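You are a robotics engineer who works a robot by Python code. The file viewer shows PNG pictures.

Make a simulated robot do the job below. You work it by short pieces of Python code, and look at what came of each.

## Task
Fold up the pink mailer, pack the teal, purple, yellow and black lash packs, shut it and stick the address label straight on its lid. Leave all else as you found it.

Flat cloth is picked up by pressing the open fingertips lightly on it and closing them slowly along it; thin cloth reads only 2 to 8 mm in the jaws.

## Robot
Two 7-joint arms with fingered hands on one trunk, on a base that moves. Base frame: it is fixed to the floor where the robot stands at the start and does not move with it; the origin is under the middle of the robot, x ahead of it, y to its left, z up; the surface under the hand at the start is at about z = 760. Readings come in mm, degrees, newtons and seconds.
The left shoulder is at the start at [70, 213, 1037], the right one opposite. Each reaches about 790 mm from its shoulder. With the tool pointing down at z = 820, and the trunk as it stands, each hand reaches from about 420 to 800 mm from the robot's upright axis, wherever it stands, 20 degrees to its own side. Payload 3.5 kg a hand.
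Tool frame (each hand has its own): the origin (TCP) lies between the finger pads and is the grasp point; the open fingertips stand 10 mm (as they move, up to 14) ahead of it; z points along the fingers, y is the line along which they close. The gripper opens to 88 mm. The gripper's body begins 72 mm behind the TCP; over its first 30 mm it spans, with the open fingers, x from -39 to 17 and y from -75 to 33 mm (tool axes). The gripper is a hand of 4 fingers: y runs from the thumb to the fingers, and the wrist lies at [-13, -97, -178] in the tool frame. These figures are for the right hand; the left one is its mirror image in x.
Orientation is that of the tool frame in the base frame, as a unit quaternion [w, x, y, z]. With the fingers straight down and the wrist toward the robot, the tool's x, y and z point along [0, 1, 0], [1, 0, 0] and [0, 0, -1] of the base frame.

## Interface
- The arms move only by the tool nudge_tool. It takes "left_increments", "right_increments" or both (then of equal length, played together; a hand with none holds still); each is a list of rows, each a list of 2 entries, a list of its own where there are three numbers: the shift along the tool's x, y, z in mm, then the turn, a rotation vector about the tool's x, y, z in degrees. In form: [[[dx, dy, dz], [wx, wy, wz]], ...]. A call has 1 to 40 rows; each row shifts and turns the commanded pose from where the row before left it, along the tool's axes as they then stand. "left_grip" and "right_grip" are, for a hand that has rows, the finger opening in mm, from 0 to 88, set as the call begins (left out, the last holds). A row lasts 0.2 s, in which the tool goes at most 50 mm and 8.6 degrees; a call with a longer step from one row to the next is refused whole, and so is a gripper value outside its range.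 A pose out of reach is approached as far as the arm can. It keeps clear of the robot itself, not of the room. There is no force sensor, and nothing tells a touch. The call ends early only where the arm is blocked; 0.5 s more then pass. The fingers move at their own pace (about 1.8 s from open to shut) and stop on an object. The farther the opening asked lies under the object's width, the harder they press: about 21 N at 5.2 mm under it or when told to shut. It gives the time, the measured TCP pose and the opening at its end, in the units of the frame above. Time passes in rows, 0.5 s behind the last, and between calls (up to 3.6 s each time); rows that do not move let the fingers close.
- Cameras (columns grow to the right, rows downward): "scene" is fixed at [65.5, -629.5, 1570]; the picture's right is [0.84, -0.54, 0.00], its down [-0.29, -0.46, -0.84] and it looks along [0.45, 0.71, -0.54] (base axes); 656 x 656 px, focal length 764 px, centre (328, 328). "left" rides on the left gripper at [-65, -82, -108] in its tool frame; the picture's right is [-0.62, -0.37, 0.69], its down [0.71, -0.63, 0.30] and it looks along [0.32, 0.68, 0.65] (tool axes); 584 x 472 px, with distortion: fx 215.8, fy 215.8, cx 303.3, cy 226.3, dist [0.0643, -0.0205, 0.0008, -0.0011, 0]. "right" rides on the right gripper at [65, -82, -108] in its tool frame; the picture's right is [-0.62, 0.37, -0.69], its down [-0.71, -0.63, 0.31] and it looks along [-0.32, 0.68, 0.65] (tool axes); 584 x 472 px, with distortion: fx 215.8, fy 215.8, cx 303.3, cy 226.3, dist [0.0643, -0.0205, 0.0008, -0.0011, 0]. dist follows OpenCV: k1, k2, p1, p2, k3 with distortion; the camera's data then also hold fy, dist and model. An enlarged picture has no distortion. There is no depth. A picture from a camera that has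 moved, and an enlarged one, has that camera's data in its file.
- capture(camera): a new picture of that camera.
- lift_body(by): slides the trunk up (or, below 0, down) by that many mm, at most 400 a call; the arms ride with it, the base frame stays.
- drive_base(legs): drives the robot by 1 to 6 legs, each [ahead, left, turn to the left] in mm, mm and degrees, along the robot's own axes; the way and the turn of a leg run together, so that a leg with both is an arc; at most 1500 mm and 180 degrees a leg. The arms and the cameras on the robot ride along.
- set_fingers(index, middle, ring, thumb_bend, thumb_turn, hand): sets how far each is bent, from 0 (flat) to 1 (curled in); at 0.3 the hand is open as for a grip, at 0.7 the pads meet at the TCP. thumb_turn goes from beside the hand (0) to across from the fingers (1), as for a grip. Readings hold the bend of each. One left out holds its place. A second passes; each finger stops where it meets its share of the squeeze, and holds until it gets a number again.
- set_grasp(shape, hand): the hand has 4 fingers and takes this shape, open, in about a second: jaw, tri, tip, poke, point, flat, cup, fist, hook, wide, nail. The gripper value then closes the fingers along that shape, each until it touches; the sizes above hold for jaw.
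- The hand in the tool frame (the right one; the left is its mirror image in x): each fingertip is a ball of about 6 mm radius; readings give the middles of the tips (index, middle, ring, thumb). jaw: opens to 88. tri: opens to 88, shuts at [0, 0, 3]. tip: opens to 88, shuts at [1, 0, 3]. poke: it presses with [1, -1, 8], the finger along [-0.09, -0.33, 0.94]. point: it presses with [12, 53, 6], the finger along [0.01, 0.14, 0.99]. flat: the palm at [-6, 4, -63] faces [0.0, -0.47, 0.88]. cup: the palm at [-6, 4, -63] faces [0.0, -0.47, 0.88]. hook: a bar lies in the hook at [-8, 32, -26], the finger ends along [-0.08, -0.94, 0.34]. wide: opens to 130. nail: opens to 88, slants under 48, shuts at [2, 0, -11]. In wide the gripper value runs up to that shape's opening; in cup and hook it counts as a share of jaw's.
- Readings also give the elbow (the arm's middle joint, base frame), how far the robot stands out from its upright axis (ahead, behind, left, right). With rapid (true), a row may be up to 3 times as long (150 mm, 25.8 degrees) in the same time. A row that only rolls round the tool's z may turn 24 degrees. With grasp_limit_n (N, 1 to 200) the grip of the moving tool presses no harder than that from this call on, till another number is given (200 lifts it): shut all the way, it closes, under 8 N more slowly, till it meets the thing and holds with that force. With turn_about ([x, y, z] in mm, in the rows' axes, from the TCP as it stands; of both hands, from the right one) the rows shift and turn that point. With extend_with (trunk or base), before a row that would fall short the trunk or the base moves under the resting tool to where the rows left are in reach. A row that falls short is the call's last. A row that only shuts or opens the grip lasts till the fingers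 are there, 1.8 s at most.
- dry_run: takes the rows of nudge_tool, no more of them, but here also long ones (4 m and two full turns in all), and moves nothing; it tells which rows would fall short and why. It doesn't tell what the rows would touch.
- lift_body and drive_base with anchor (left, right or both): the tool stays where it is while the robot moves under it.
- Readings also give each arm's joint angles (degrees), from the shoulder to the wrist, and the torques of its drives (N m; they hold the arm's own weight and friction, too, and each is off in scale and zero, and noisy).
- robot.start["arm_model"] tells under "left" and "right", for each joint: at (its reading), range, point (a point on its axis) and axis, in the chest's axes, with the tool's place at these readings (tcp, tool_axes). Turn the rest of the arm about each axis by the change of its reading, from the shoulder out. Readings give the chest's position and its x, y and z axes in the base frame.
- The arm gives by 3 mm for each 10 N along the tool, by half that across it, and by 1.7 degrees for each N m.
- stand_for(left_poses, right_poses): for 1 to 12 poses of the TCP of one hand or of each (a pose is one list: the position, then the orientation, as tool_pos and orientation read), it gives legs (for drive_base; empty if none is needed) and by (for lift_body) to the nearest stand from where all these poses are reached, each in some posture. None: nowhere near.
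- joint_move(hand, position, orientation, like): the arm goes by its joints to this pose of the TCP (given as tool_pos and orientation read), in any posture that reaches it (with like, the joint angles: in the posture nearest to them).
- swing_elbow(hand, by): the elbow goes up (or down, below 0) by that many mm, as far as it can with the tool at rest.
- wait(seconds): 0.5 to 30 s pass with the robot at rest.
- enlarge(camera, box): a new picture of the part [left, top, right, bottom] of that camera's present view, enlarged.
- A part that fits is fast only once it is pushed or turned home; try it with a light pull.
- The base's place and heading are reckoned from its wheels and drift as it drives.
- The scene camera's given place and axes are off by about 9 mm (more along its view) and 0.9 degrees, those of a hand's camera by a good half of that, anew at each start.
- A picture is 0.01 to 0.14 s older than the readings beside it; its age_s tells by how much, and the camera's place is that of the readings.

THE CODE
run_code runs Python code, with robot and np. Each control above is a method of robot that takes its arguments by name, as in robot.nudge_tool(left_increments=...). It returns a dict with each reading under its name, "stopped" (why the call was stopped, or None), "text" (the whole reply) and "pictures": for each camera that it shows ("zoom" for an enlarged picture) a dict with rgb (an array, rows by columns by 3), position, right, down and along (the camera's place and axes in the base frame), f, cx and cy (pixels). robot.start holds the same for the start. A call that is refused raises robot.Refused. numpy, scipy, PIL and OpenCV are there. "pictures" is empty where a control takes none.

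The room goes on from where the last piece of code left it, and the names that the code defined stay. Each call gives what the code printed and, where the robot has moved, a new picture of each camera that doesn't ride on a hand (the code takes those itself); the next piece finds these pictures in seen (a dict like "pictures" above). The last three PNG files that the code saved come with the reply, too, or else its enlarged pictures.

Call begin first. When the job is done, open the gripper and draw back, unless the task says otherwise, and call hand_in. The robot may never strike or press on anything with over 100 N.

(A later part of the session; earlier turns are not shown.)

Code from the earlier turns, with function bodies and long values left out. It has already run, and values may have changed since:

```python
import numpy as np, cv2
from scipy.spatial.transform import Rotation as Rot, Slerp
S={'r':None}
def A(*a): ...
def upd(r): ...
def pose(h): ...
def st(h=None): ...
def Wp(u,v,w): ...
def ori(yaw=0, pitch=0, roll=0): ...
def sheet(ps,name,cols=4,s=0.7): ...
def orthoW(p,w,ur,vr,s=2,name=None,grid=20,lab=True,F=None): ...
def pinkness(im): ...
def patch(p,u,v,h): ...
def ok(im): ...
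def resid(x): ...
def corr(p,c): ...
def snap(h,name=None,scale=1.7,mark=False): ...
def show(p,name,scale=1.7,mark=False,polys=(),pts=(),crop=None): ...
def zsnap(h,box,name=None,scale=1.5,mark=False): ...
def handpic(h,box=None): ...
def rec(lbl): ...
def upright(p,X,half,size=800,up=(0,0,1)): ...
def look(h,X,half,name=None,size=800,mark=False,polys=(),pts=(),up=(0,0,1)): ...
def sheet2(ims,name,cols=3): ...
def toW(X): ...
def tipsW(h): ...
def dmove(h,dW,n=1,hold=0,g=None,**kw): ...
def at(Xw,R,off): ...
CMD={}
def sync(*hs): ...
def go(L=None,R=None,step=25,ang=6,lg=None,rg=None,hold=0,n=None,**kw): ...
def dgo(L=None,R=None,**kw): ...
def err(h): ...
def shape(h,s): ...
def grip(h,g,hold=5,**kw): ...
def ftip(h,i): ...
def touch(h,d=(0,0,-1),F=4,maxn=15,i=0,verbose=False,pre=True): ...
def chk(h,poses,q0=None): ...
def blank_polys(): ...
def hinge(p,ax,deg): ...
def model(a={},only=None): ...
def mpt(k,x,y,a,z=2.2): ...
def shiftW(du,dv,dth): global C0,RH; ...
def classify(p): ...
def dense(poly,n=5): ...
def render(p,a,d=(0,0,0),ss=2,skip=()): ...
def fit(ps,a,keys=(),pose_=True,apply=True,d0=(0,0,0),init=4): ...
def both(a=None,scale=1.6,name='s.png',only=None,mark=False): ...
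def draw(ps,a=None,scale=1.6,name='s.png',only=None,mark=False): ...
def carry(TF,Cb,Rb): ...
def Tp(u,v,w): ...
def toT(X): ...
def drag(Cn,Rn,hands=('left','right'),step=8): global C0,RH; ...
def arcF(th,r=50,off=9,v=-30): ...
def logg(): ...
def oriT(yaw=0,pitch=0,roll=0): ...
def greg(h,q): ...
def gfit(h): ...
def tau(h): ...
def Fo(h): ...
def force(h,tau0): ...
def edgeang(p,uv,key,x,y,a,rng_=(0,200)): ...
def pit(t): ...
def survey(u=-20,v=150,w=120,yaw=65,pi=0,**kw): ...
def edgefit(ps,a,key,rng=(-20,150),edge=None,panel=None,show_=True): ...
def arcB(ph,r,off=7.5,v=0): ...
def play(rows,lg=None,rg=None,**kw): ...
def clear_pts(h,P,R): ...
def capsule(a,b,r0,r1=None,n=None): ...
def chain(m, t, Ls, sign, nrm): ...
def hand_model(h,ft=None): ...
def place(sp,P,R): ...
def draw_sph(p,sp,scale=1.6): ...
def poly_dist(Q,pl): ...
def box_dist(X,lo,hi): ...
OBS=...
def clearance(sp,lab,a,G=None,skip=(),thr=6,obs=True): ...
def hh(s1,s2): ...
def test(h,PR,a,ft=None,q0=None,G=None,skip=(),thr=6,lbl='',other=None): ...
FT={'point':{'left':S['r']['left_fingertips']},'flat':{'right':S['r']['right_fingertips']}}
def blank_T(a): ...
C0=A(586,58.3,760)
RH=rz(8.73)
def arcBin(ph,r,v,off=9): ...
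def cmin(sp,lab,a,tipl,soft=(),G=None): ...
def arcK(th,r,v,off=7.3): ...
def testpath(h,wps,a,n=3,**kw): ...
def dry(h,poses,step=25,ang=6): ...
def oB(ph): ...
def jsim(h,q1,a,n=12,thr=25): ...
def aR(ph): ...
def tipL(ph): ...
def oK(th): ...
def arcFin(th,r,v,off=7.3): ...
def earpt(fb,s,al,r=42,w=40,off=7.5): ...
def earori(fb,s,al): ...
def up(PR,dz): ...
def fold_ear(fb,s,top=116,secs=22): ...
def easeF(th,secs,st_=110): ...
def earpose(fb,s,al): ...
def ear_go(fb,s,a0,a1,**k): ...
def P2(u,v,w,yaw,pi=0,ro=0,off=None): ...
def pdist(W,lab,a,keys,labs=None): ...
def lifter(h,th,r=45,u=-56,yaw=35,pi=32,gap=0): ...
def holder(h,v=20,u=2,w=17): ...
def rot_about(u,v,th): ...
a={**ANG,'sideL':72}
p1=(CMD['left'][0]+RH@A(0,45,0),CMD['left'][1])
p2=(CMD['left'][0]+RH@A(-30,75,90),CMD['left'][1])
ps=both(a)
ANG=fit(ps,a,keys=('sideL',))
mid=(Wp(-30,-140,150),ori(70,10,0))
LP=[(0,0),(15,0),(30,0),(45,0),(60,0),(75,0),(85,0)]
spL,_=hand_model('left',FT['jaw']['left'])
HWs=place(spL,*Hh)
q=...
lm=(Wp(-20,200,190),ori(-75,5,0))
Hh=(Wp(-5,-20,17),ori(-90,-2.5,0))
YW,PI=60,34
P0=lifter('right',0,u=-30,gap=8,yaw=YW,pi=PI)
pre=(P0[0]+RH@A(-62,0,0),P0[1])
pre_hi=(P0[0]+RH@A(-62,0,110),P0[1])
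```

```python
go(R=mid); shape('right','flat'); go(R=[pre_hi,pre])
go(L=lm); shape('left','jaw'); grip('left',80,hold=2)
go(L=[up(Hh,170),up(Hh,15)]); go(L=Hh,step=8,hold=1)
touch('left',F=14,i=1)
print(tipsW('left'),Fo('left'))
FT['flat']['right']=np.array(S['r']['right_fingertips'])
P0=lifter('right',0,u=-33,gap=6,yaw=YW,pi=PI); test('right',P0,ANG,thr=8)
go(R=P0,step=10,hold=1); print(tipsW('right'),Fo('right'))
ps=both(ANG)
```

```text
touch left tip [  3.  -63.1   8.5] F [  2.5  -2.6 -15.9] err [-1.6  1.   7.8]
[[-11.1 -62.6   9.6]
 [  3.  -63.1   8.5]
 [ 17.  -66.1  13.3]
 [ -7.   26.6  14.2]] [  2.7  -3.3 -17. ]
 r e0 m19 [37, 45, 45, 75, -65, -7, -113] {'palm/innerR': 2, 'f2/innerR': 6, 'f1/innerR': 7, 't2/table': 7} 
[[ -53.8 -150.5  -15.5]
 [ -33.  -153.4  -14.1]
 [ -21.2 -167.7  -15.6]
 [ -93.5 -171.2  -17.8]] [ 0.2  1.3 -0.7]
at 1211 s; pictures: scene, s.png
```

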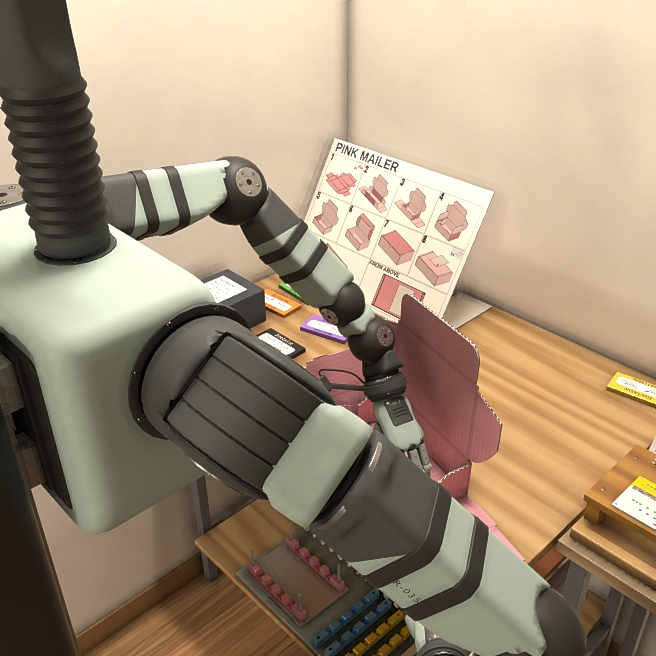

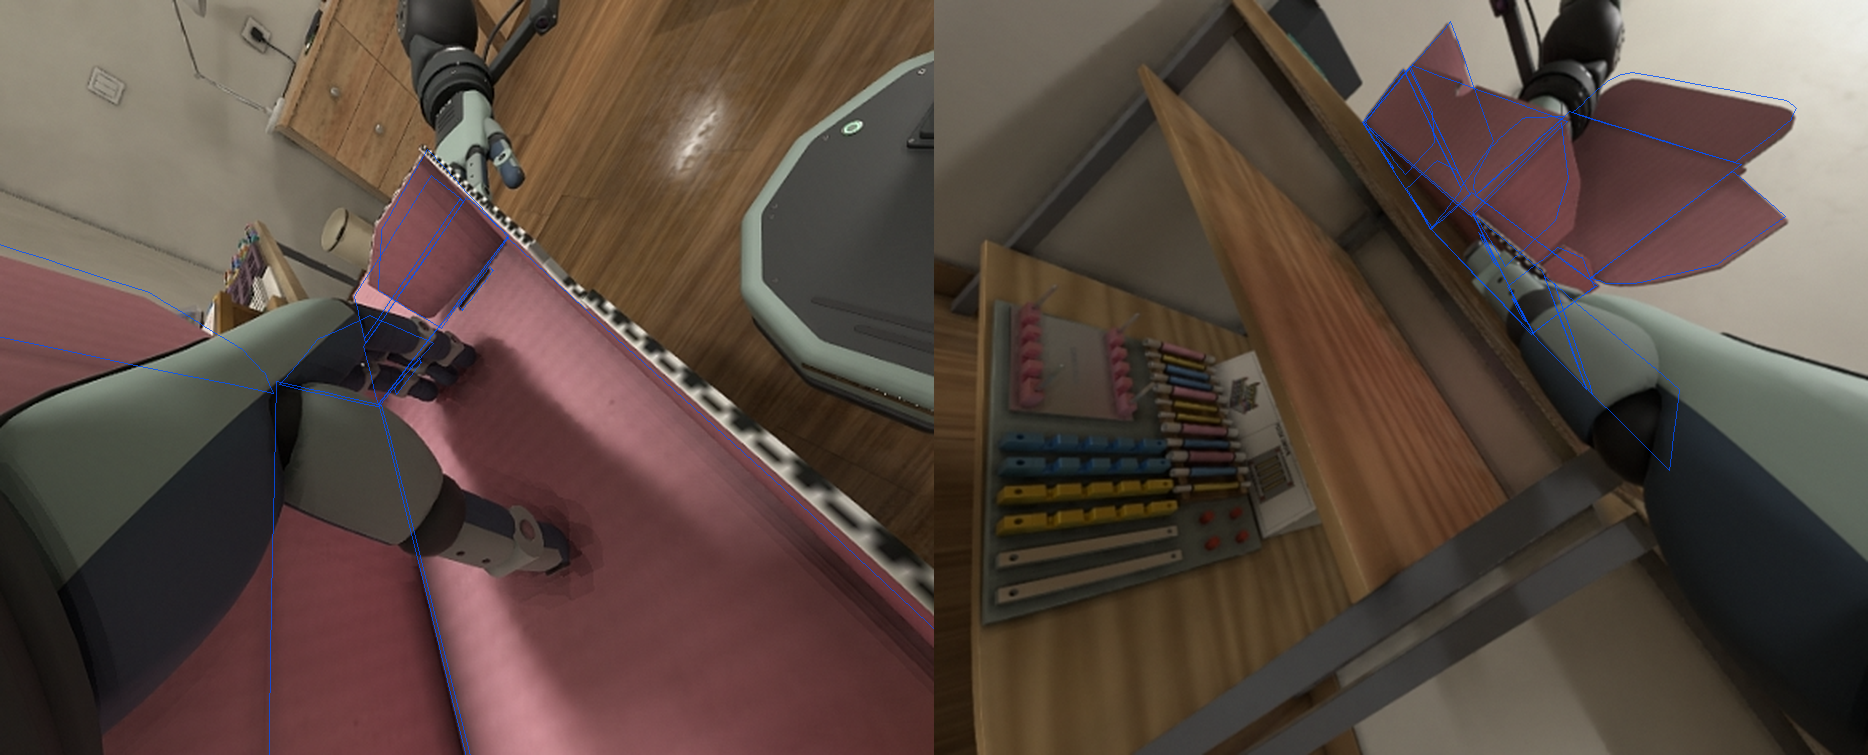

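```python
def tip_holder(h,deg,dz=0):
    P,R=CMD[h]; Xf=P+R@ftip(h,1); Rn=R@Rot.from_rotvec(np.radians([-deg,0,0])).as_matrix(); Pn=Xf-Rn@ftip(h,1)-A(0,0,dz)
    go(**{h[0].upper():(Pn,Rn)},hold=1); print('holder',Fo(h),tipsW(h)[:,2],err(h))
tip_holder('left',1.5); tip_holder('left',1.2)
ths=[0,10,20,30,45,60,72,82]
path=[lifter('right',th,r=48,u=-33,yaw=YW,pi=PI-th*0.05) for th in ths]
q=None
for th,PR in zip(ths,path): q,_=test('right',PR,{**ANG,'sideR':th},q0=q,lbl=str(th),thr=5,skip=('t0','t1','f0','f1'))
```

```text
holder [  3.3  -3.5 -16.7] [10.4  9.8 13.5 11.4] (array([-0.6,  3.5,  7.7]), array([-1.5, -0.1,  0.1]))
holder [  1.7  -2.4 -15.2] [ 9.5  9.3 12.7  8.7] (array([-1.3,  1.1,  7.4]), array([-0.8, -0.2, -0.2]))
0 r e0 m18 [39, 46, 44, 77, -66, -6, -114] {'palm/innerR': -3, 'f2/innerR': 0, 't2/innerR': 5} 
10 r e0 m19 [42, 49, 42, 83, -65, -5, -116] {'t2/sideR': 4, 't2/spineR': 4, 'f2/innerR': 4, 't2/innerR': 4, 'palm/innerR': 5} 
20 r e0 m21 [44, 50, 41, 87, -63, -5, -118] {} 
30 r e0 m22 [46, 51, 40, 90, -62, -4, -119] {} 
45 r e0 m24 [49, 53, 38, 95, -60, -2, -121] {} 
60 r e0 m26 [52, 54, 38, 99, -58, 0, -123] {} 
72 r e0 m27 [54, 54, 37, 102, -57, 2, -124] {} 
82 r e0 m28 [55, 54, 37, 103, -56, 3, -125] {}
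at 1213 s; pictures: scene
```

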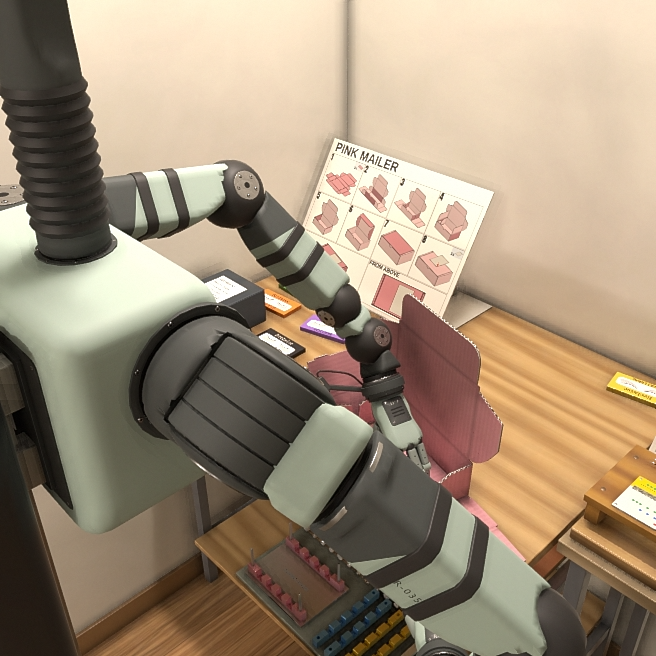

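```python
dgo(L=(0,0,-2),hold=1)
go(R=path[:4],step=6); print(tipsW('right')[:2],Fo('right'),Fo('left'))
go(R=path[4:],step=6,hold=1); print(tipsW('right')[:2],Fo('right'),Fo('left'))
ps=both({**ANG,'sideR':82})
```

```text
[[ -54.2 -150.3   18. ]
 [ -33.5 -150.9   17.8]] [1.7 3.1 2.2] [  1.2  -0.4 -18.2]
[[ -52.8 -124.6   46.4]
 [ -33.1 -125.3   49.3]] [-0.8  1.4  1.1] [  1.1  -0.4 -18.9]
at 1219 s; pictures: scene, s.png
```

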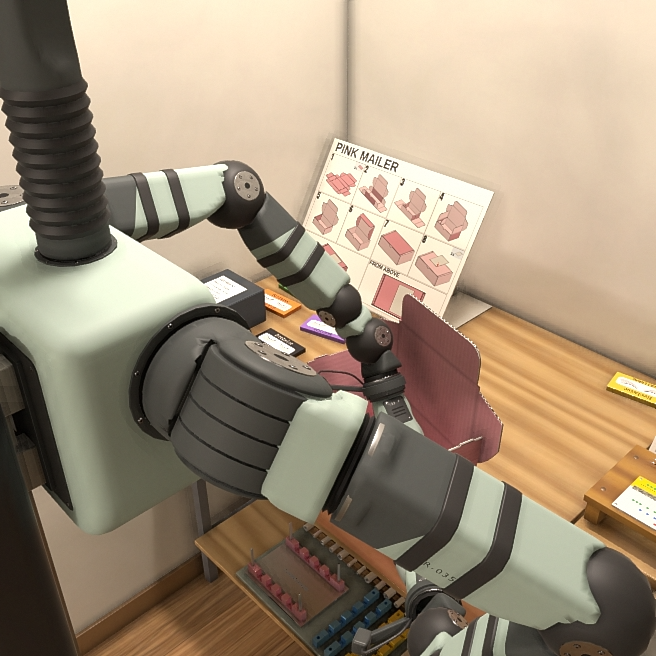

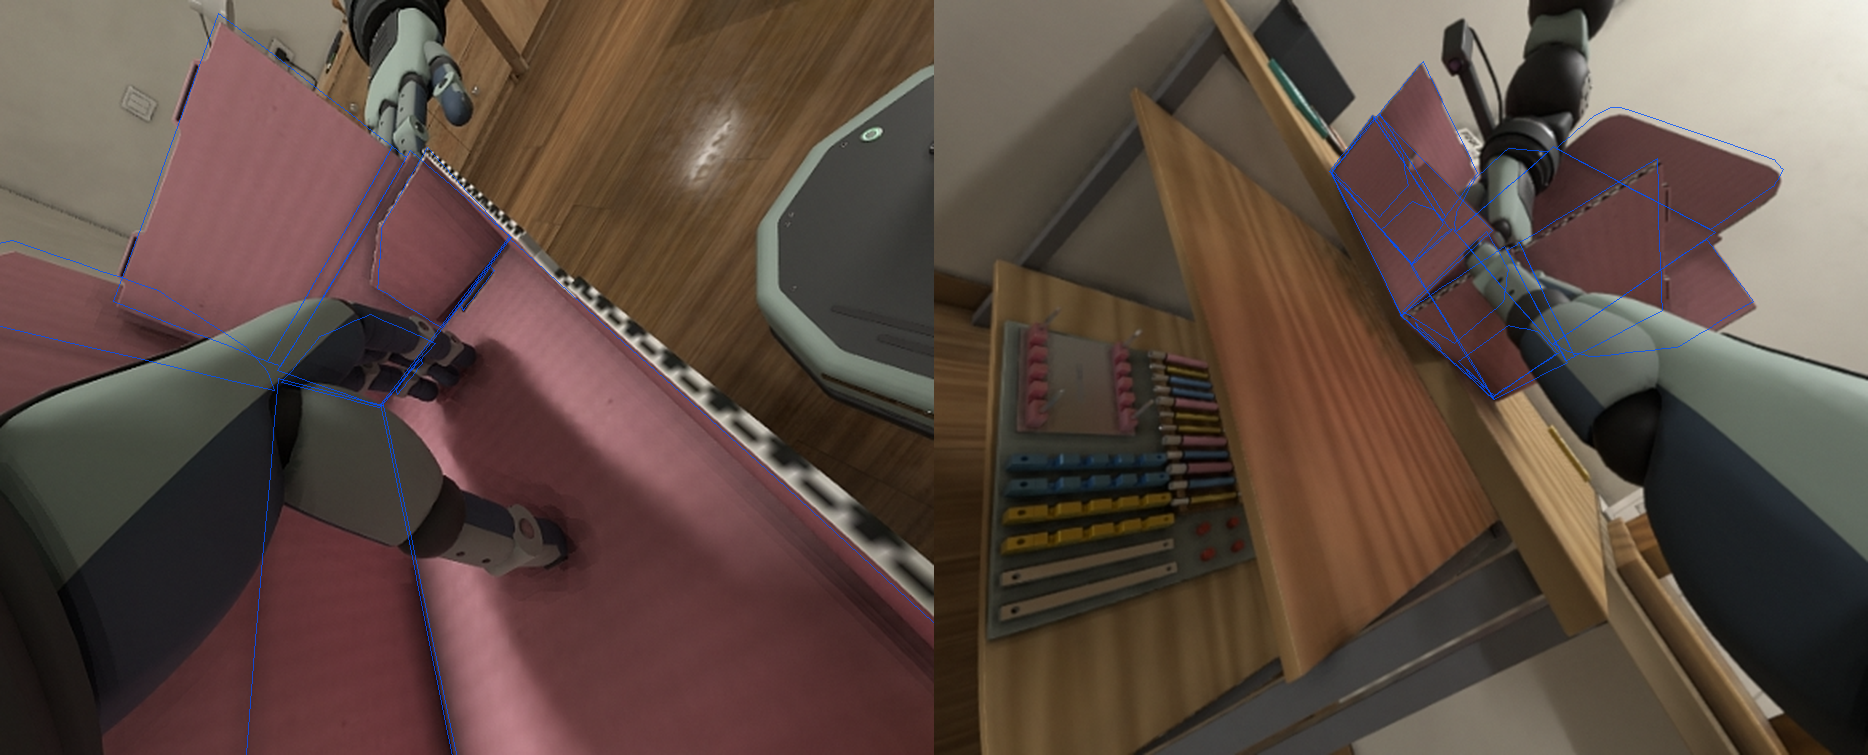

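```python
f0=Fo('right')[1]
for k in range(6):
    dgo(R=(0,2,0),hold=1); f=Fo('right'); print(tipsW('right')[:2].round(1).tolist(),f)
    if f[1]>f0+2.3: break
ps=both({**ANG,'sideR':90})
upd(robot.wait(seconds=30)); print(Fo('right'))
```

```text
[[-52.8, -118.4, 48.0], [-31.9, -119.4, 48.1]] [-1.   1.7  0.6]
[[-54.9, -118.4, 46.5], [-33.1, -119.5, 46.9]] [-0.8  1.3  1.2]
[[-53.7, -117.4, 48.4], [-32.9, -118.7, 48.0]] [ 0.1  2.5 -0.9]
[[-53.6, -115.1, 49.1], [-32.7, -116.2, 49.7]] [ 1.8  5.2 -3. ]
[ 1.2  6.5 -2.2]
at 1252 s; pictures: scene, s.png
```

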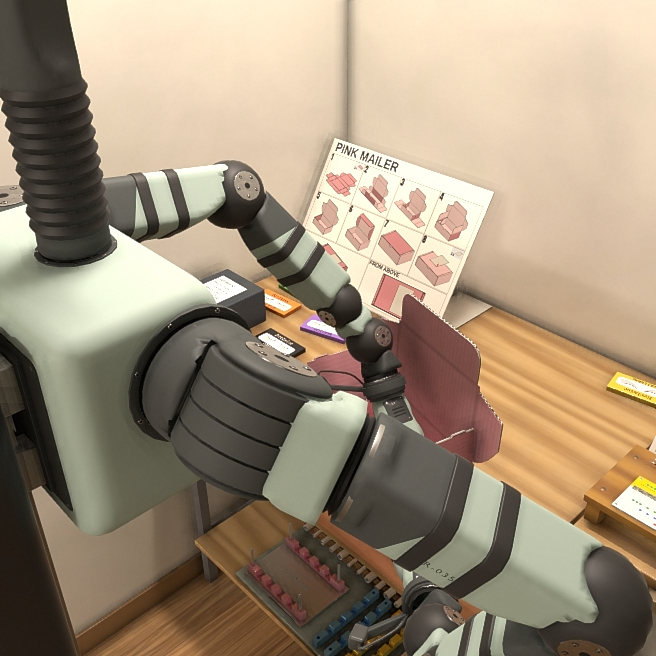

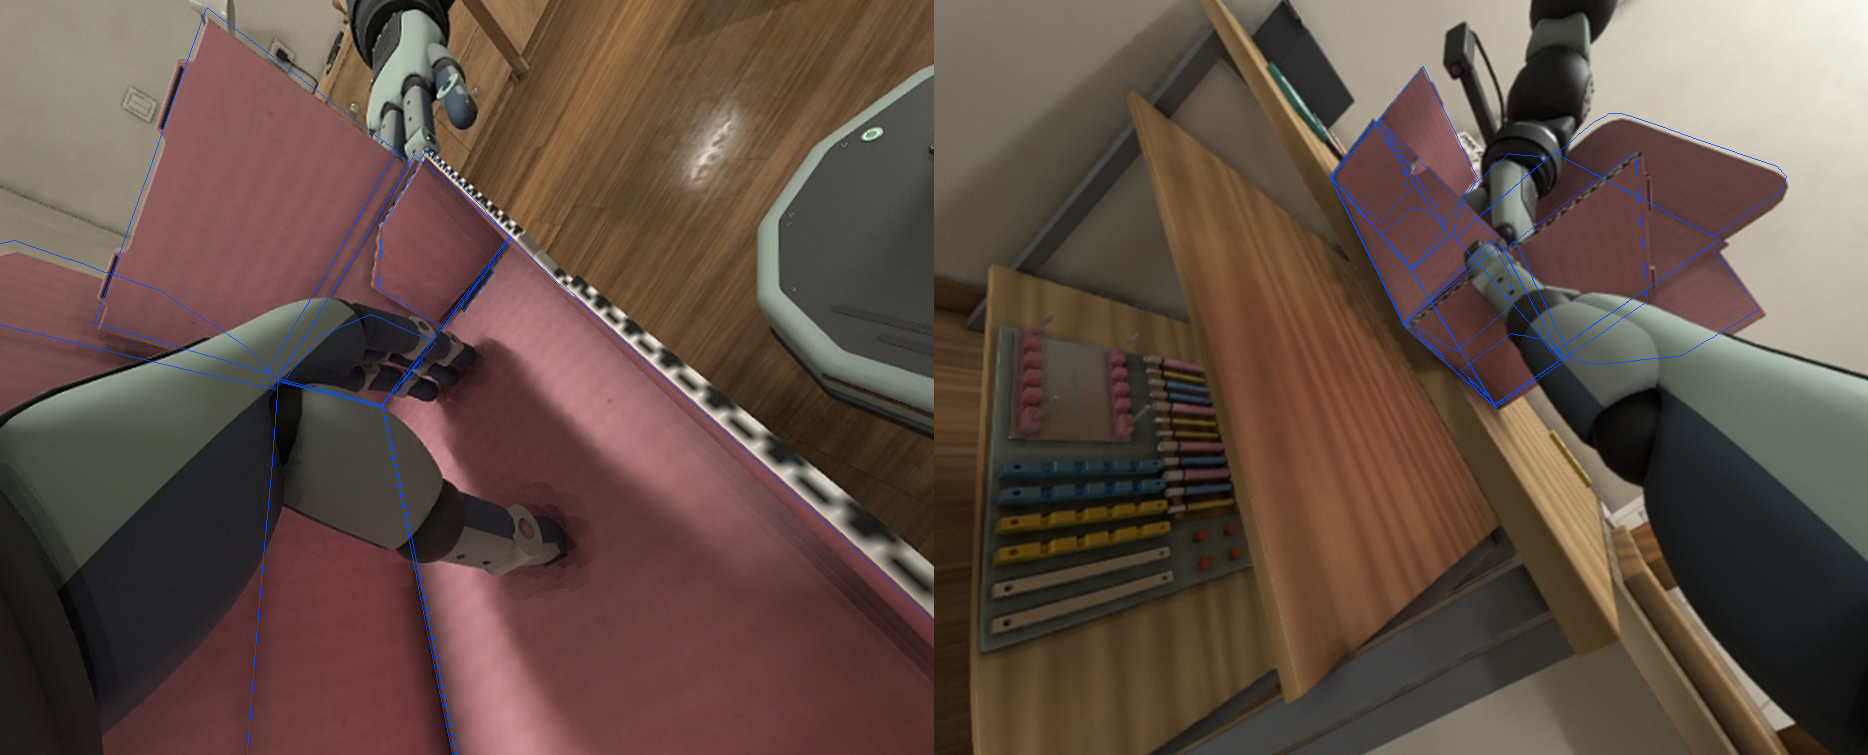

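```python
ANG['sideR']=71
p1=(CMD['right'][0]+RH@A(0,-40,0),CMD['right'][1]); p2=(CMD['right'][0]+RH@A(-80,-40,0),CMD['right'][1])
ftR=np.array(FT['flat']['right']); Rf=ori(30,20,0)
p3=at(A(-100,-55,48),Rf,ftR[1]); p4=at(A(-84,-55,48),Rf,ftR[1])
spL,_=hand_model('left'); HWs=place(spL,*pose('left'))
testpath('right',[p1,p2,p3,p4],ANG,n=2,thr=8,other=HWs)
dry('right',[p1,p2,p3,p4])
```

```text
0.5 r e0 m29 [55, 56, 38, 103, -55, 1, -125] {'t0/sideR': 2, 't1/sideR': 3, 't0/spineR': 7, 't1/spineR': 8} hh 61
1.0 r e0 m28 [55, 58, 37, 102, -56, -2, -124] {} hh 79
1.5 r e0 m24 [50, 58, 35, 106, -60, -1, -130] {} hh 97
2.0 r e0 m19 [45, 58, 34, 109, -65, -1, -137] {} hh 124
2.5 r e0 m7 [34, 45, 44, 117, -77, 23, -150] {} hh 88
3.0 r e6 m2 [12, 31, 74, 116, -82, 35, -170] {} hh 73
3.5 r e4 m2 [13, 31, 74, 116, -82, 37, -170] {} hh 65
4.0 r e1 m2 [14, 31, 75, 116, -82, 38, -170] {'t2/front': 3, 't1/front': 5} hh 58
every row is in reach
at 1254 s; pictures: scene
```

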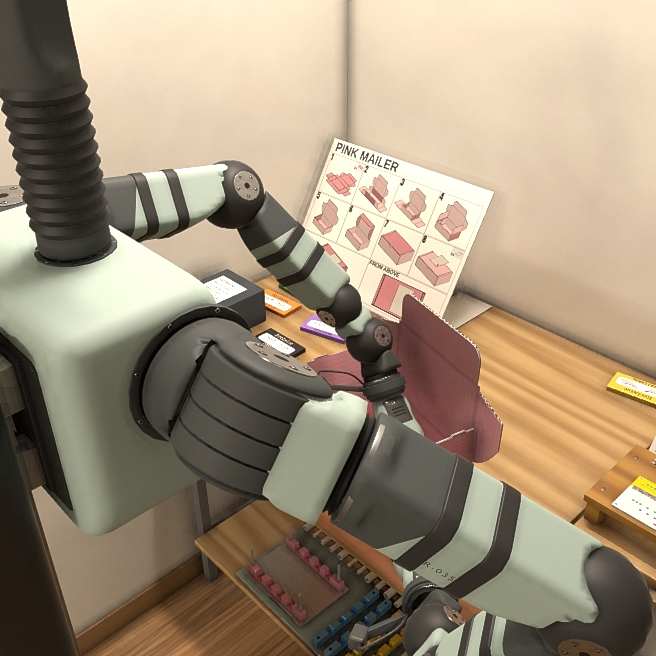

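```python
Rf=ori(62,20,0)
p3=at(A(-100,-50,48),Rf,ftR[2]); p4=at(A(-80,-50,48),Rf,ftR[2]); p5=at(A(-72,-50,48),Rf,ftR[2])
testpath('right',[p1,p2,p3,p4],ANG,n=2,thr=8,other=HWs); test('right',p5,{**ANG,'front':92},thr=8,other=HWs)
```

```text
0.5 r e0 m29 [55, 56, 38, 103, -55, 1, -125] {'t0/sideR': 2, 't1/sideR': 3, 't0/spineR': 7, 't1/spineR': 8} hh 61
1.0 r e0 m28 [55, 58, 37, 102, -56, -2, -124] {} hh 79
1.5 r e0 m24 [50, 58, 35, 106, -60, -1, -130] {} hh 97
2.0 r e0 m19 [45, 58, 34, 109, -65, -1, -137] {} hh 124
2.5 r e0 m25 [49, 52, 36, 117, -59, 13, -141] {} hh 89
3.0 r e0 m24 [52, 44, 41, 120, -52, 28, -140] {} hh 75
3.5 r e0 m25 [54, 45, 41, 119, -50, 28, -137] {} hh 65
4.0 r e0 m25 [56, 45, 41, 119, -48, 27, -135] {'t2/front': 2, 'f2/front': 7} hh 55
 r e0 m26 [57, 45, 41, 118, -47, 27, -133] {'t2/front': 0, 'f2/front': 6} hh 47
at 1254 s; pictures: none, as the robot has not moved
```

```python
go(R=p1,step=8); go(R=[p2,p3]); go(R=p4,step=6,hold=1)
for k in range(4):
    dgo(R=(2,0,0),hold=1); print(tipsW('right')[2],Fo('right'))
ps=[snap('left'),snap('right')]; a=fit(ps,ANG,keys=('front','sideR'),pose_=False); draw(ps,a)
```

```text
[-78.5 -48.6  50. ] [-1.2 -1.9  1.8]
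[-76.6 -48.9  49.9] [-0.6 -1.1  1.2]
[-73.1 -49.6  48.8] [ 0.7  1.9 -0.9]
[-72.3 -49.   49.7] [ 0.2 -0.4  0.7]
fit 28755 -> 23703 d [0 0 0] {'front': 95, 'sideR': 72}
at 1265 s; pictures: scene, s.png
```

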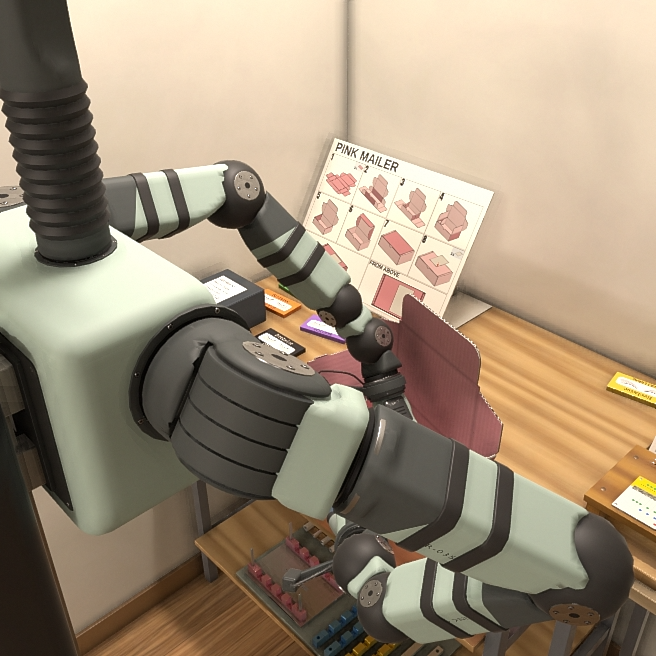

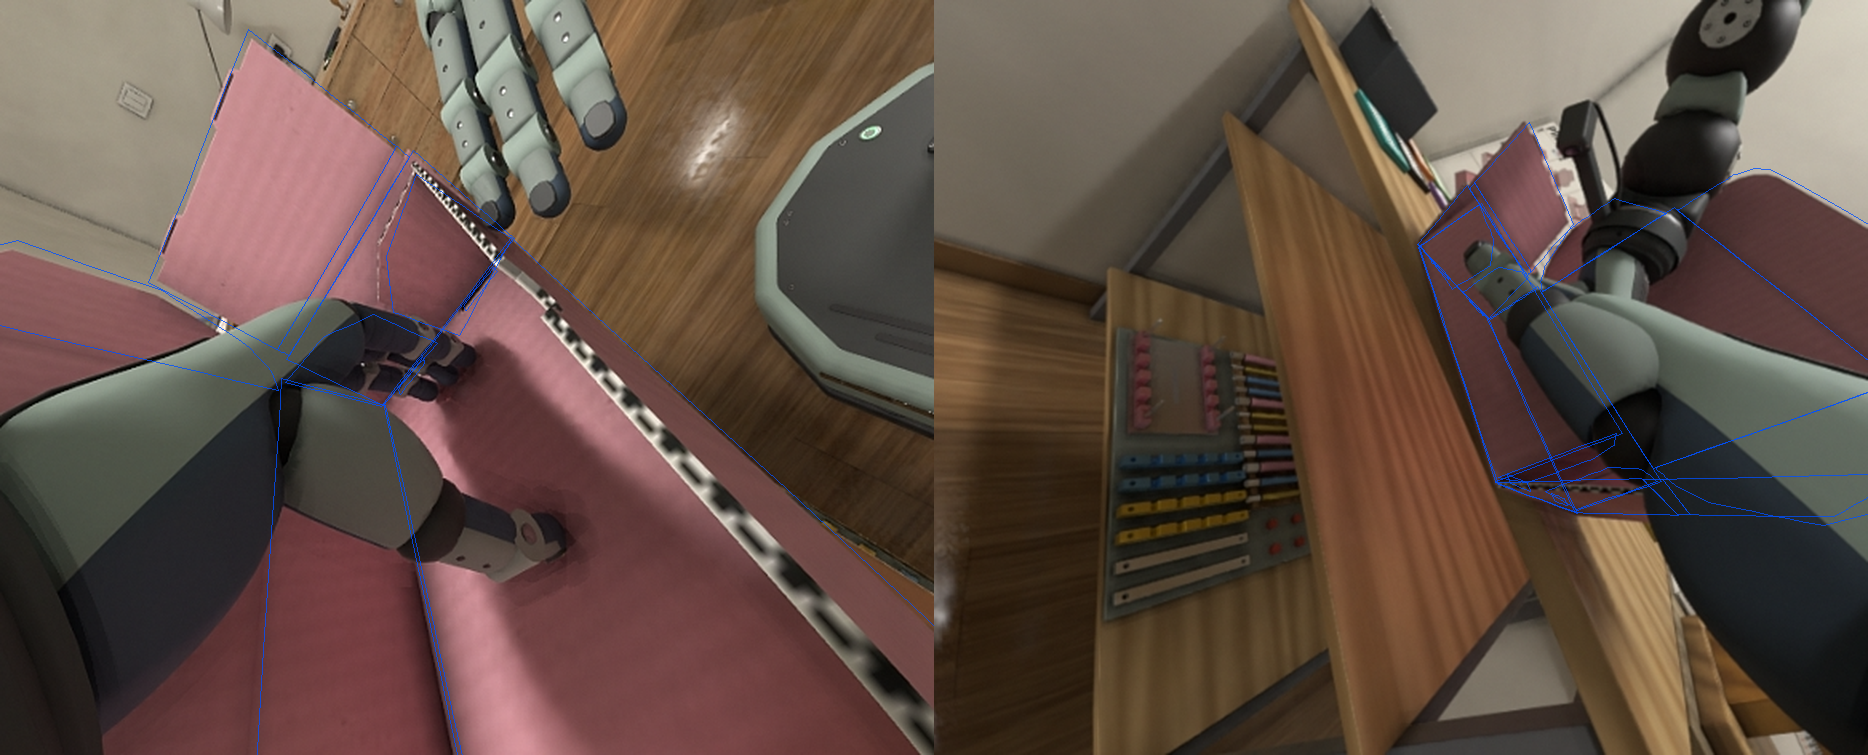

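```python
dgo(R=(-25,0,0),step=8)
go(L=[up(CMD['left'],12),up(CMD['left'],185)],step=20)
sv=(Wp(-45,120,195),ori(-65,-8,0)); test('left',sv,ANG,thr=12); go(L=sv,hold=2)
ps=[snap('left'),snap('right')]; ANG=fit(ps,{**ANG,'front':91},keys=('front','sideR','sideL','back')); draw(ps,ANG); print(toT(C0))
```

```text
l e0 m35 [128, 27, 29, 109, 10, -20, -87] {} 
fit 11247 -> 9591 d [ 3.2 -1.   0.4] {'front': 100, 'sideR': 65, 'sideL': 68, 'back': 90}
C0 [595.1  43.3 760. ] heading -3.9
[-96.3  -8.3   0. ]
at 1273 s; pictures: scene, s.png
```

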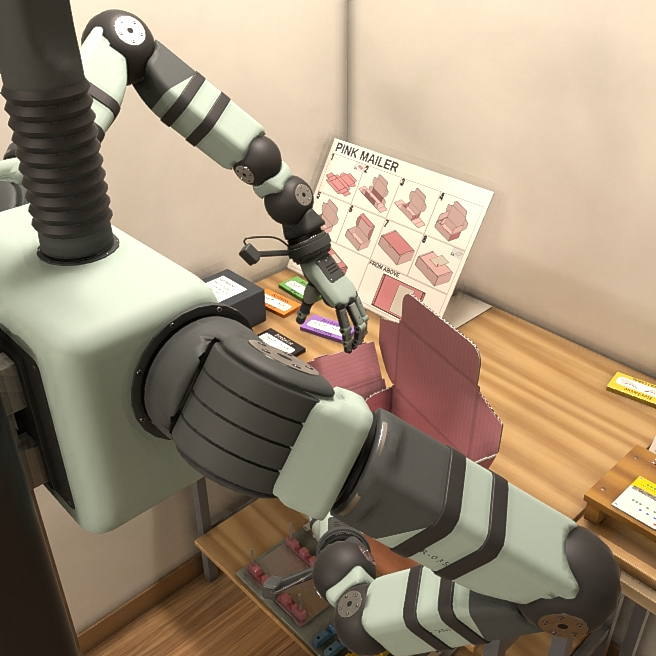

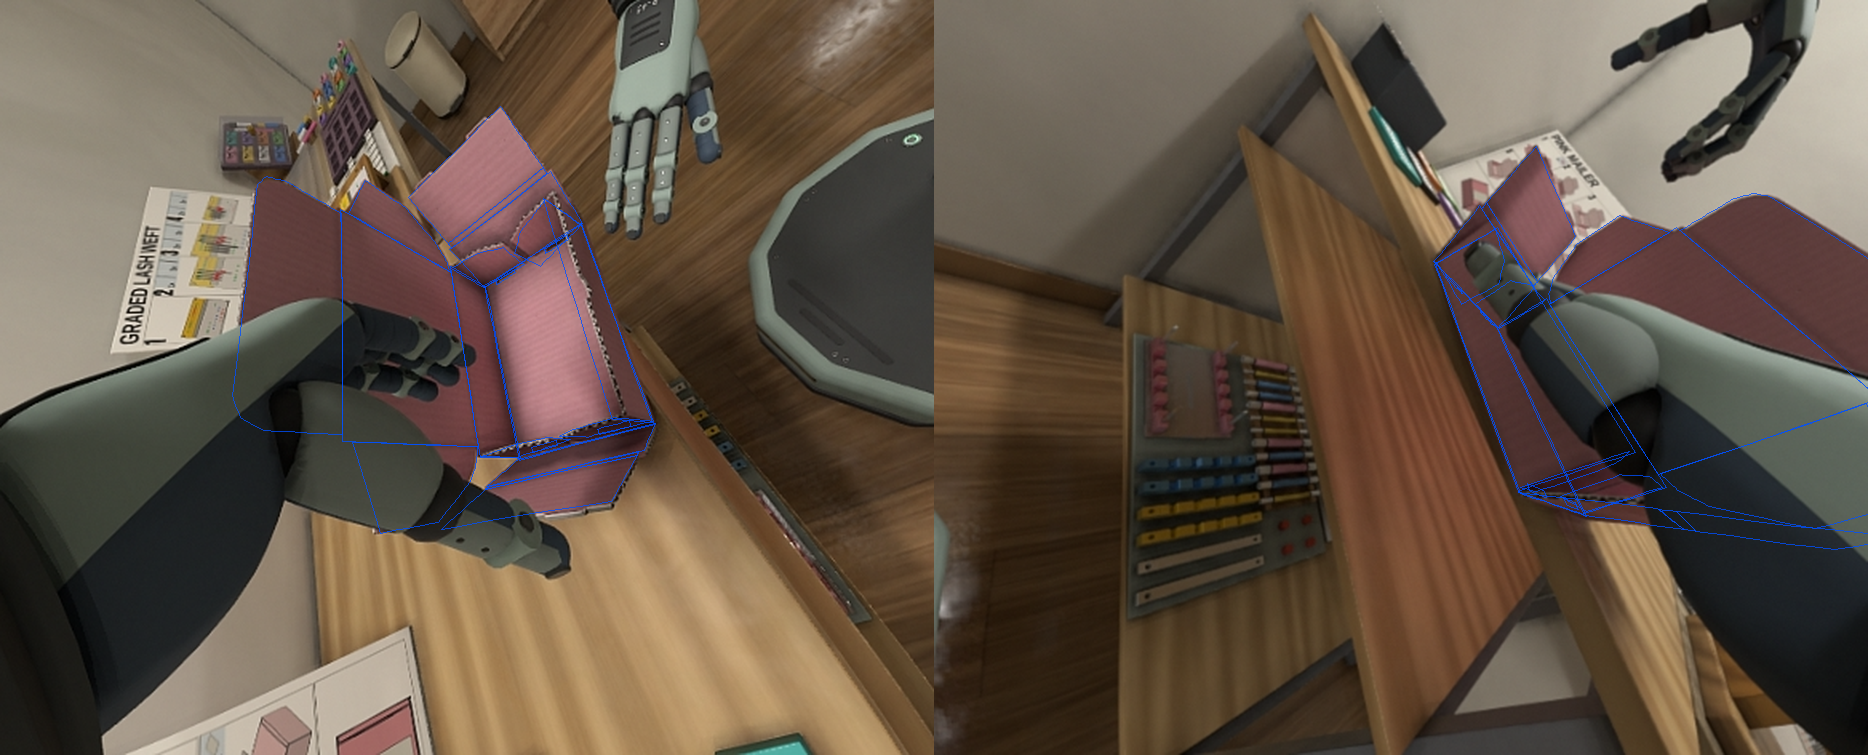

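```python
a=edgefit(ps[:1],ANG,'front',rng=(75,110))
a=fit(ps,a,keys=('sideR','sideL','back'))
a=edgefit(ps[:1],a,'front',rng=(75,110))
for k in ('feR','beR'): a=edgefit(ps[:1],a,k,rng=(75,115))
ANG=a
look('left',Wp(0,-20,40),135,'l.png',size=1000,polys=model(ANG,('front','fe','be','base','back')));
```

```text
front 91.0 each [91.] [12.7]
fit 9596 -> 9596 d [-0. -0.  0.] {'sideR': 65, 'sideL': 68, 'back': 90}
C0 [595.1  43.3 760. ] heading -3.9
front 91.0 each [91.] [12.7]
feR 93.0 each [93.] [5.5]
beR 90.5 each [90.5] [7.4]
at 1273 s; pictures: l.png
```

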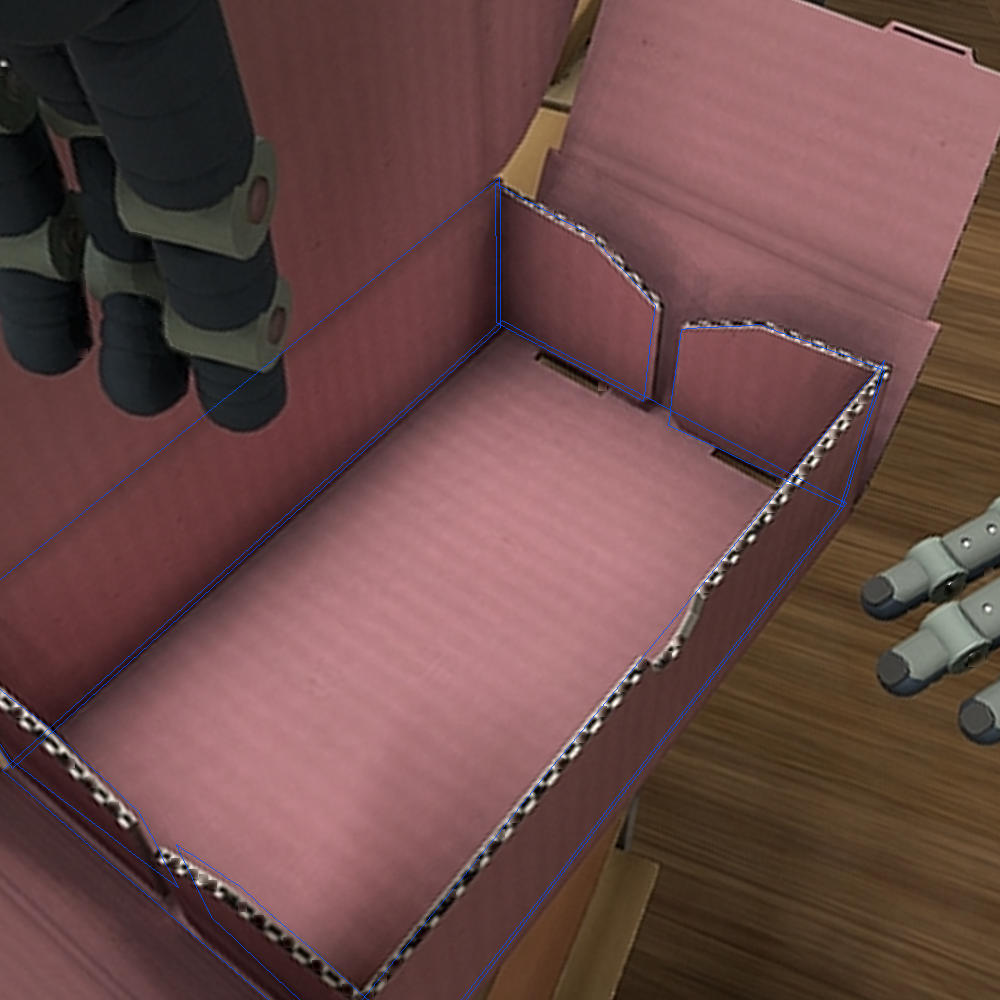

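```python
ANG.update(front=90.5,back=90)
Rf=ori(62,16,0)
pa=at(A(-85,-75,28),Rf,ftR[2]); pb=at(A(-85+44,-78,28),ori(70,16,0),ftR[2])
test('right',pa,ANG,thr=10)
sp,lab=hand_model('right'); print(clearance(place(sp,*pb),lab,{},thr=12).keys().__len__(), {k:v for k,v in clearance(place(sp,*pb),lab,{},thr=12).items() if k.split('/')[1] in OBS})
go(R=pa,step=10); go(R=pb,step=4,hold=2)
ps=[snap('left'),snap('right')]
a=fit(ps,ANG,d0=(17,0,13)); a=fit(ps,ANG); draw(ps,ANG); print(toT(C0))
```

```text
r e0 m26 [57, 48, 38, 118, -45, 26, -132] {} 
0 {}
fit 10375 -> 7836 d [23.5  1.7  8.6] {}
C0 [618.7  43.4 760. ] heading 4.67
fit 7836 -> 7836 d [0. 0. 0.] {}
C0 [618.7  43.4 760. ] heading 4.67
[-73.  -12.6   0. ]
at 1278 s; pictures: scene, s.png
```

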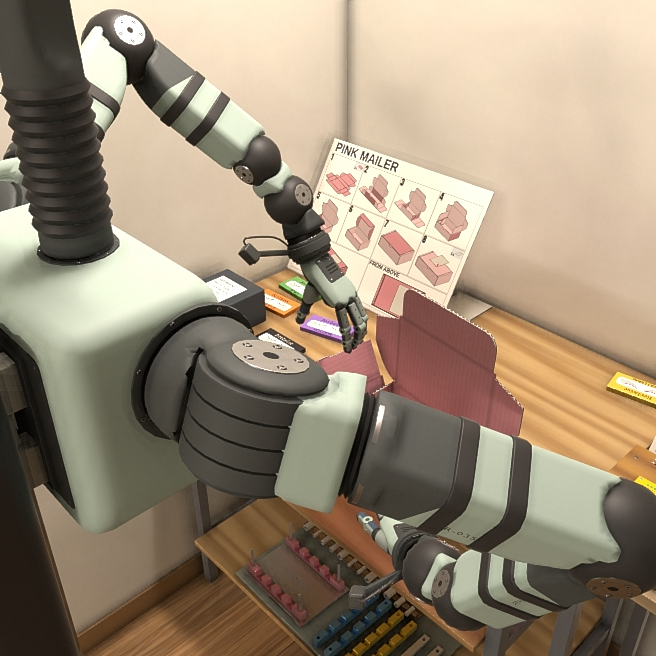

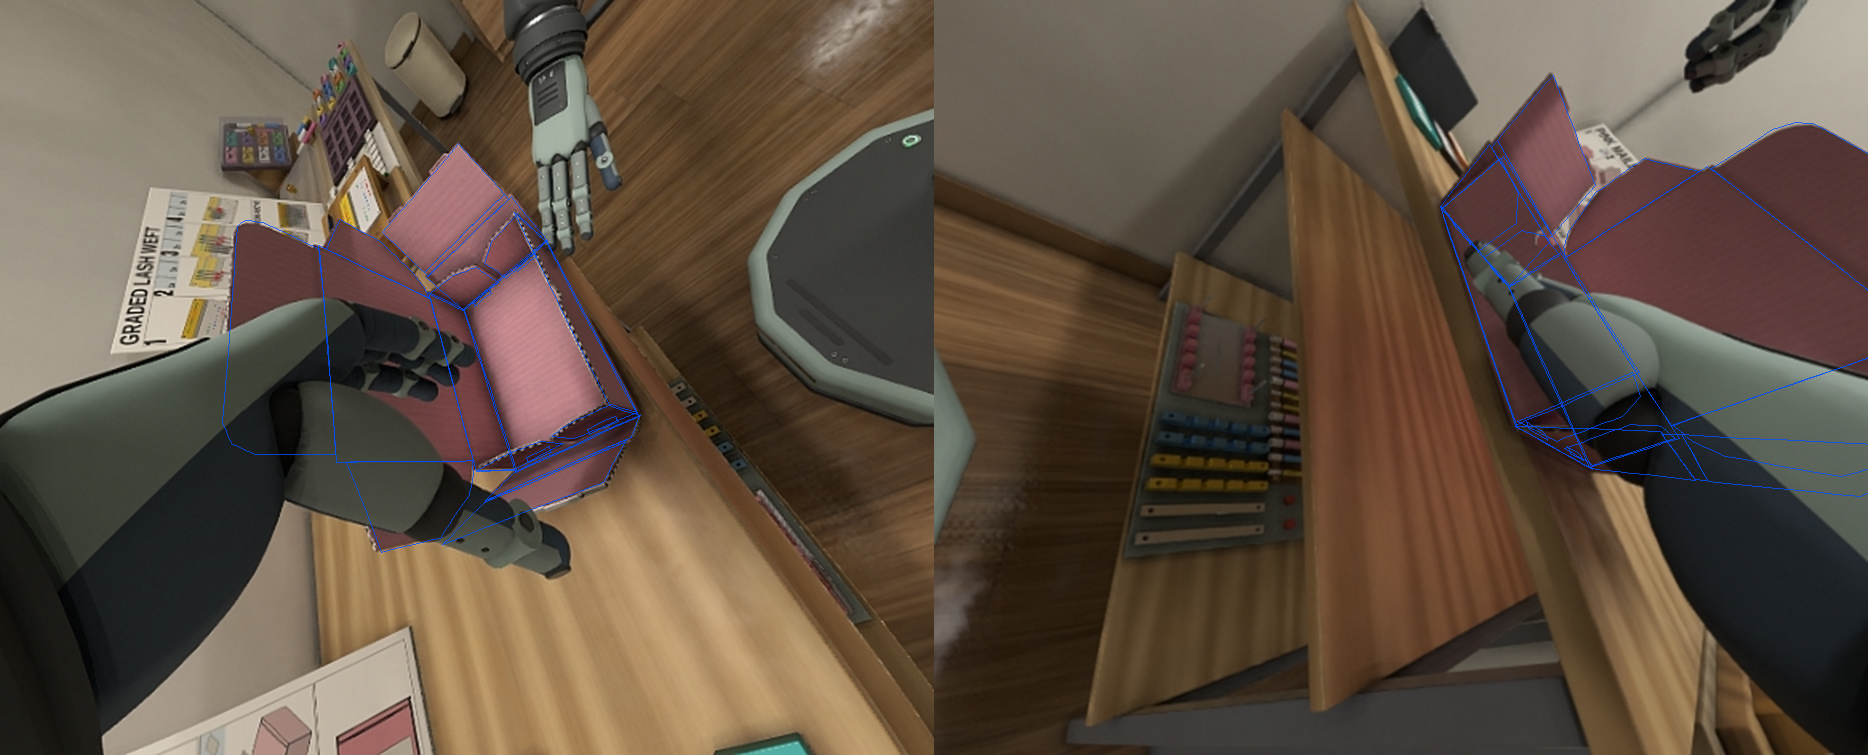

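```python
Rf=ori(58,16,0)
pa=at(A(-82,-93,28),Rf,ftR[2]); pb=at(A(-74+19,-94,28),ori(62,16,0),ftR[2])
test('right',pa,ANG,thr=10)
go(R=pa,step=8); go(R=pb,step=4,hold=2); dgo(R=(-25,0,0),step=10,hold=1)
ps=[snap('left'),snap('right')]
a=fit(ps,ANG,d0=(10,0,5)); draw(ps,ANG); print(toT(C0)); st()
```

```text
r e0 m31 [67, 54, 36, 113, -34, 14, -124] {'t2/front': 8} 
fit 7495 -> 7331 d [11.3  0.2  4.4] {}
C0 [630.   44.5 760. ] heading 9.04
[-61.7 -13.5   0. ]
left P [553.1 168.6 954. ] y [0.35, -0.93, -0.14] z [-0.05, 0.13, -0.99] g 79.4 jaw j [128, 27, 28, 110, 10, -20, -87] el [361, 352, 1356]
right P [ 493.7 -113.2  747.5] y [0.38, 0.88, 0.28] z [0.11, 0.25, -0.96] g 80.5 flat j [70, 55, 35, 112, -30, 8, -124] el [448, -424, 1122]
at 1282 s; pictures: scene, s.png
```

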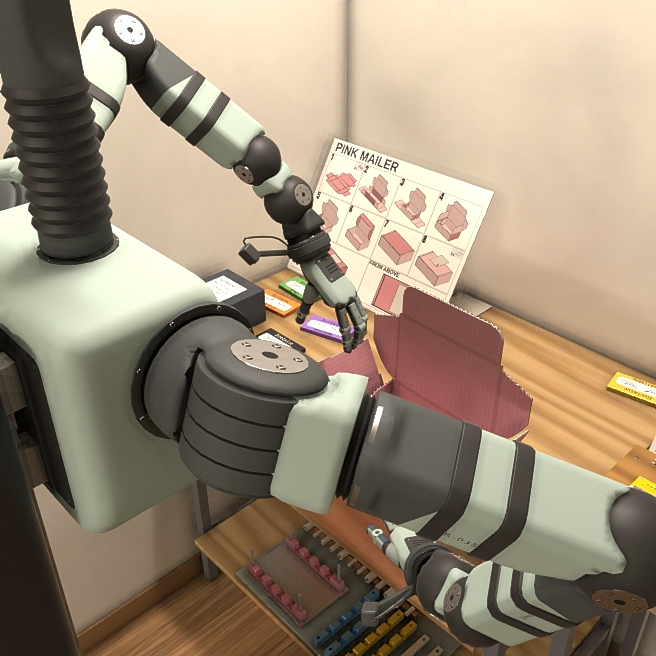

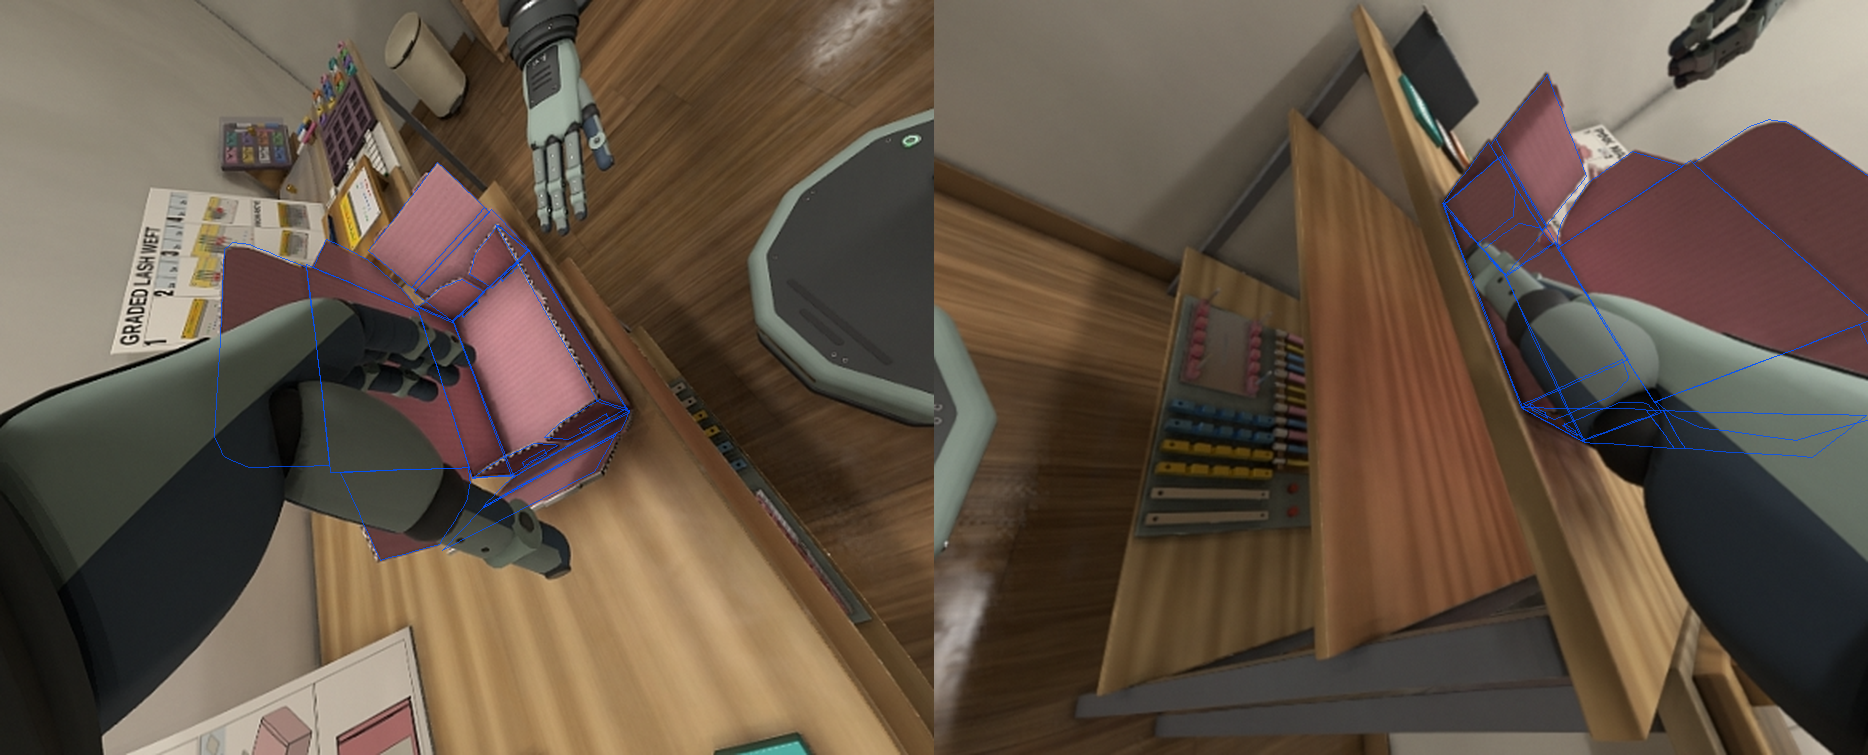

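```python
pu=(Wp(-110,-170,150),ori(65,0,0)); testpath('right',[pu],ANG,n=3,thr=12)
go(R=pu); shape('right','jaw')
JT={'left':[],'right':[]}; GS=[88,75,62,50,38,26,14,4]
for g in GS:
    play({'left':[[[0,0,0],[0,0,0]]],'right':[[[0,0,0],[0,0,0]]]},lg=g,rg=g)
    for h in JT: JT[h].append(np.array(S['r'][h+'_fingertips']))
    print(g,JT['left'][-1].round().astype(int).tolist(),JT['right'][-1].round().astype(int).tolist())
play({'left':[[[0,0,0],[0,0,0]]],'right':[[[0,0,0],[0,0,0]]]},lg=80,rg=80);
```

```text
0.3 r e0 m23 [88, 60, 33, 121, -13, 11, -118] {} 
0.7 r e0 m18 [106, 62, 32, 126, 6, 8, -108] {} 
1.0 r e0 m17 [120, 61, 33, 127, 21, 1, -98] {} 
88 [[-4, 50, 2], [9, 50, 4], [23, 51, 0], [1, -50, 1]] [[5, 48, 2], [-10, 50, 2], [-23, 49, 0], [0, -50, 1]]
75 [[-5, 42, 4], [9, 43, 4], [23, 44, 0], [0, -44, 2]] [[5, 41, 5], [-9, 44, 3], [-24, 44, 1], [0, -44, 3]]
62 [[-5, 37, 5], [9, 37, 2], [22, 38, 0], [0, -38, 4]] [[4, 37, 3], [-9, 37, 3], [-23, 38, 0], [0, -36, 3]]
50 [[-5, 31, 2], [8, 30, 2], [23, 31, 0], [0, -31, 3]] [[6, 31, 3], [-9, 31, 3], [-23, 32, 0], [0, -30, 2]]
38 [[-5, 25, 3], [8, 25, 3], [23, 26, 0], [-1, -26, 2]] [[5, 25, 3], [-9, 24, 4], [-23, 27, 0], [0, -25, 2]]
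26 [[-5, 17, 3], [9, 18, 3], [23, 18, 1], [0, -17, 1]] [[5, 18, 3], [-9, 19, 3], [-24, 19, 0], [0, -18, 2]]
14 [[-5, 14, 2], [9, 13, 3], [23, 14, 0], [0, -14, 3]] [[5, 13, 3], [-9, 13, 3], [-23, 13, 0], [0, -14, 2]]
4 [[-5, 6, 2], [9, 6, 3], [23, 9, 0], [1, -7, 2]] [[6, 7, 4], [-9, 8, 3], [-23, 9, 0], [0, -7, 2]]
at 1300 s; pictures: scene
```

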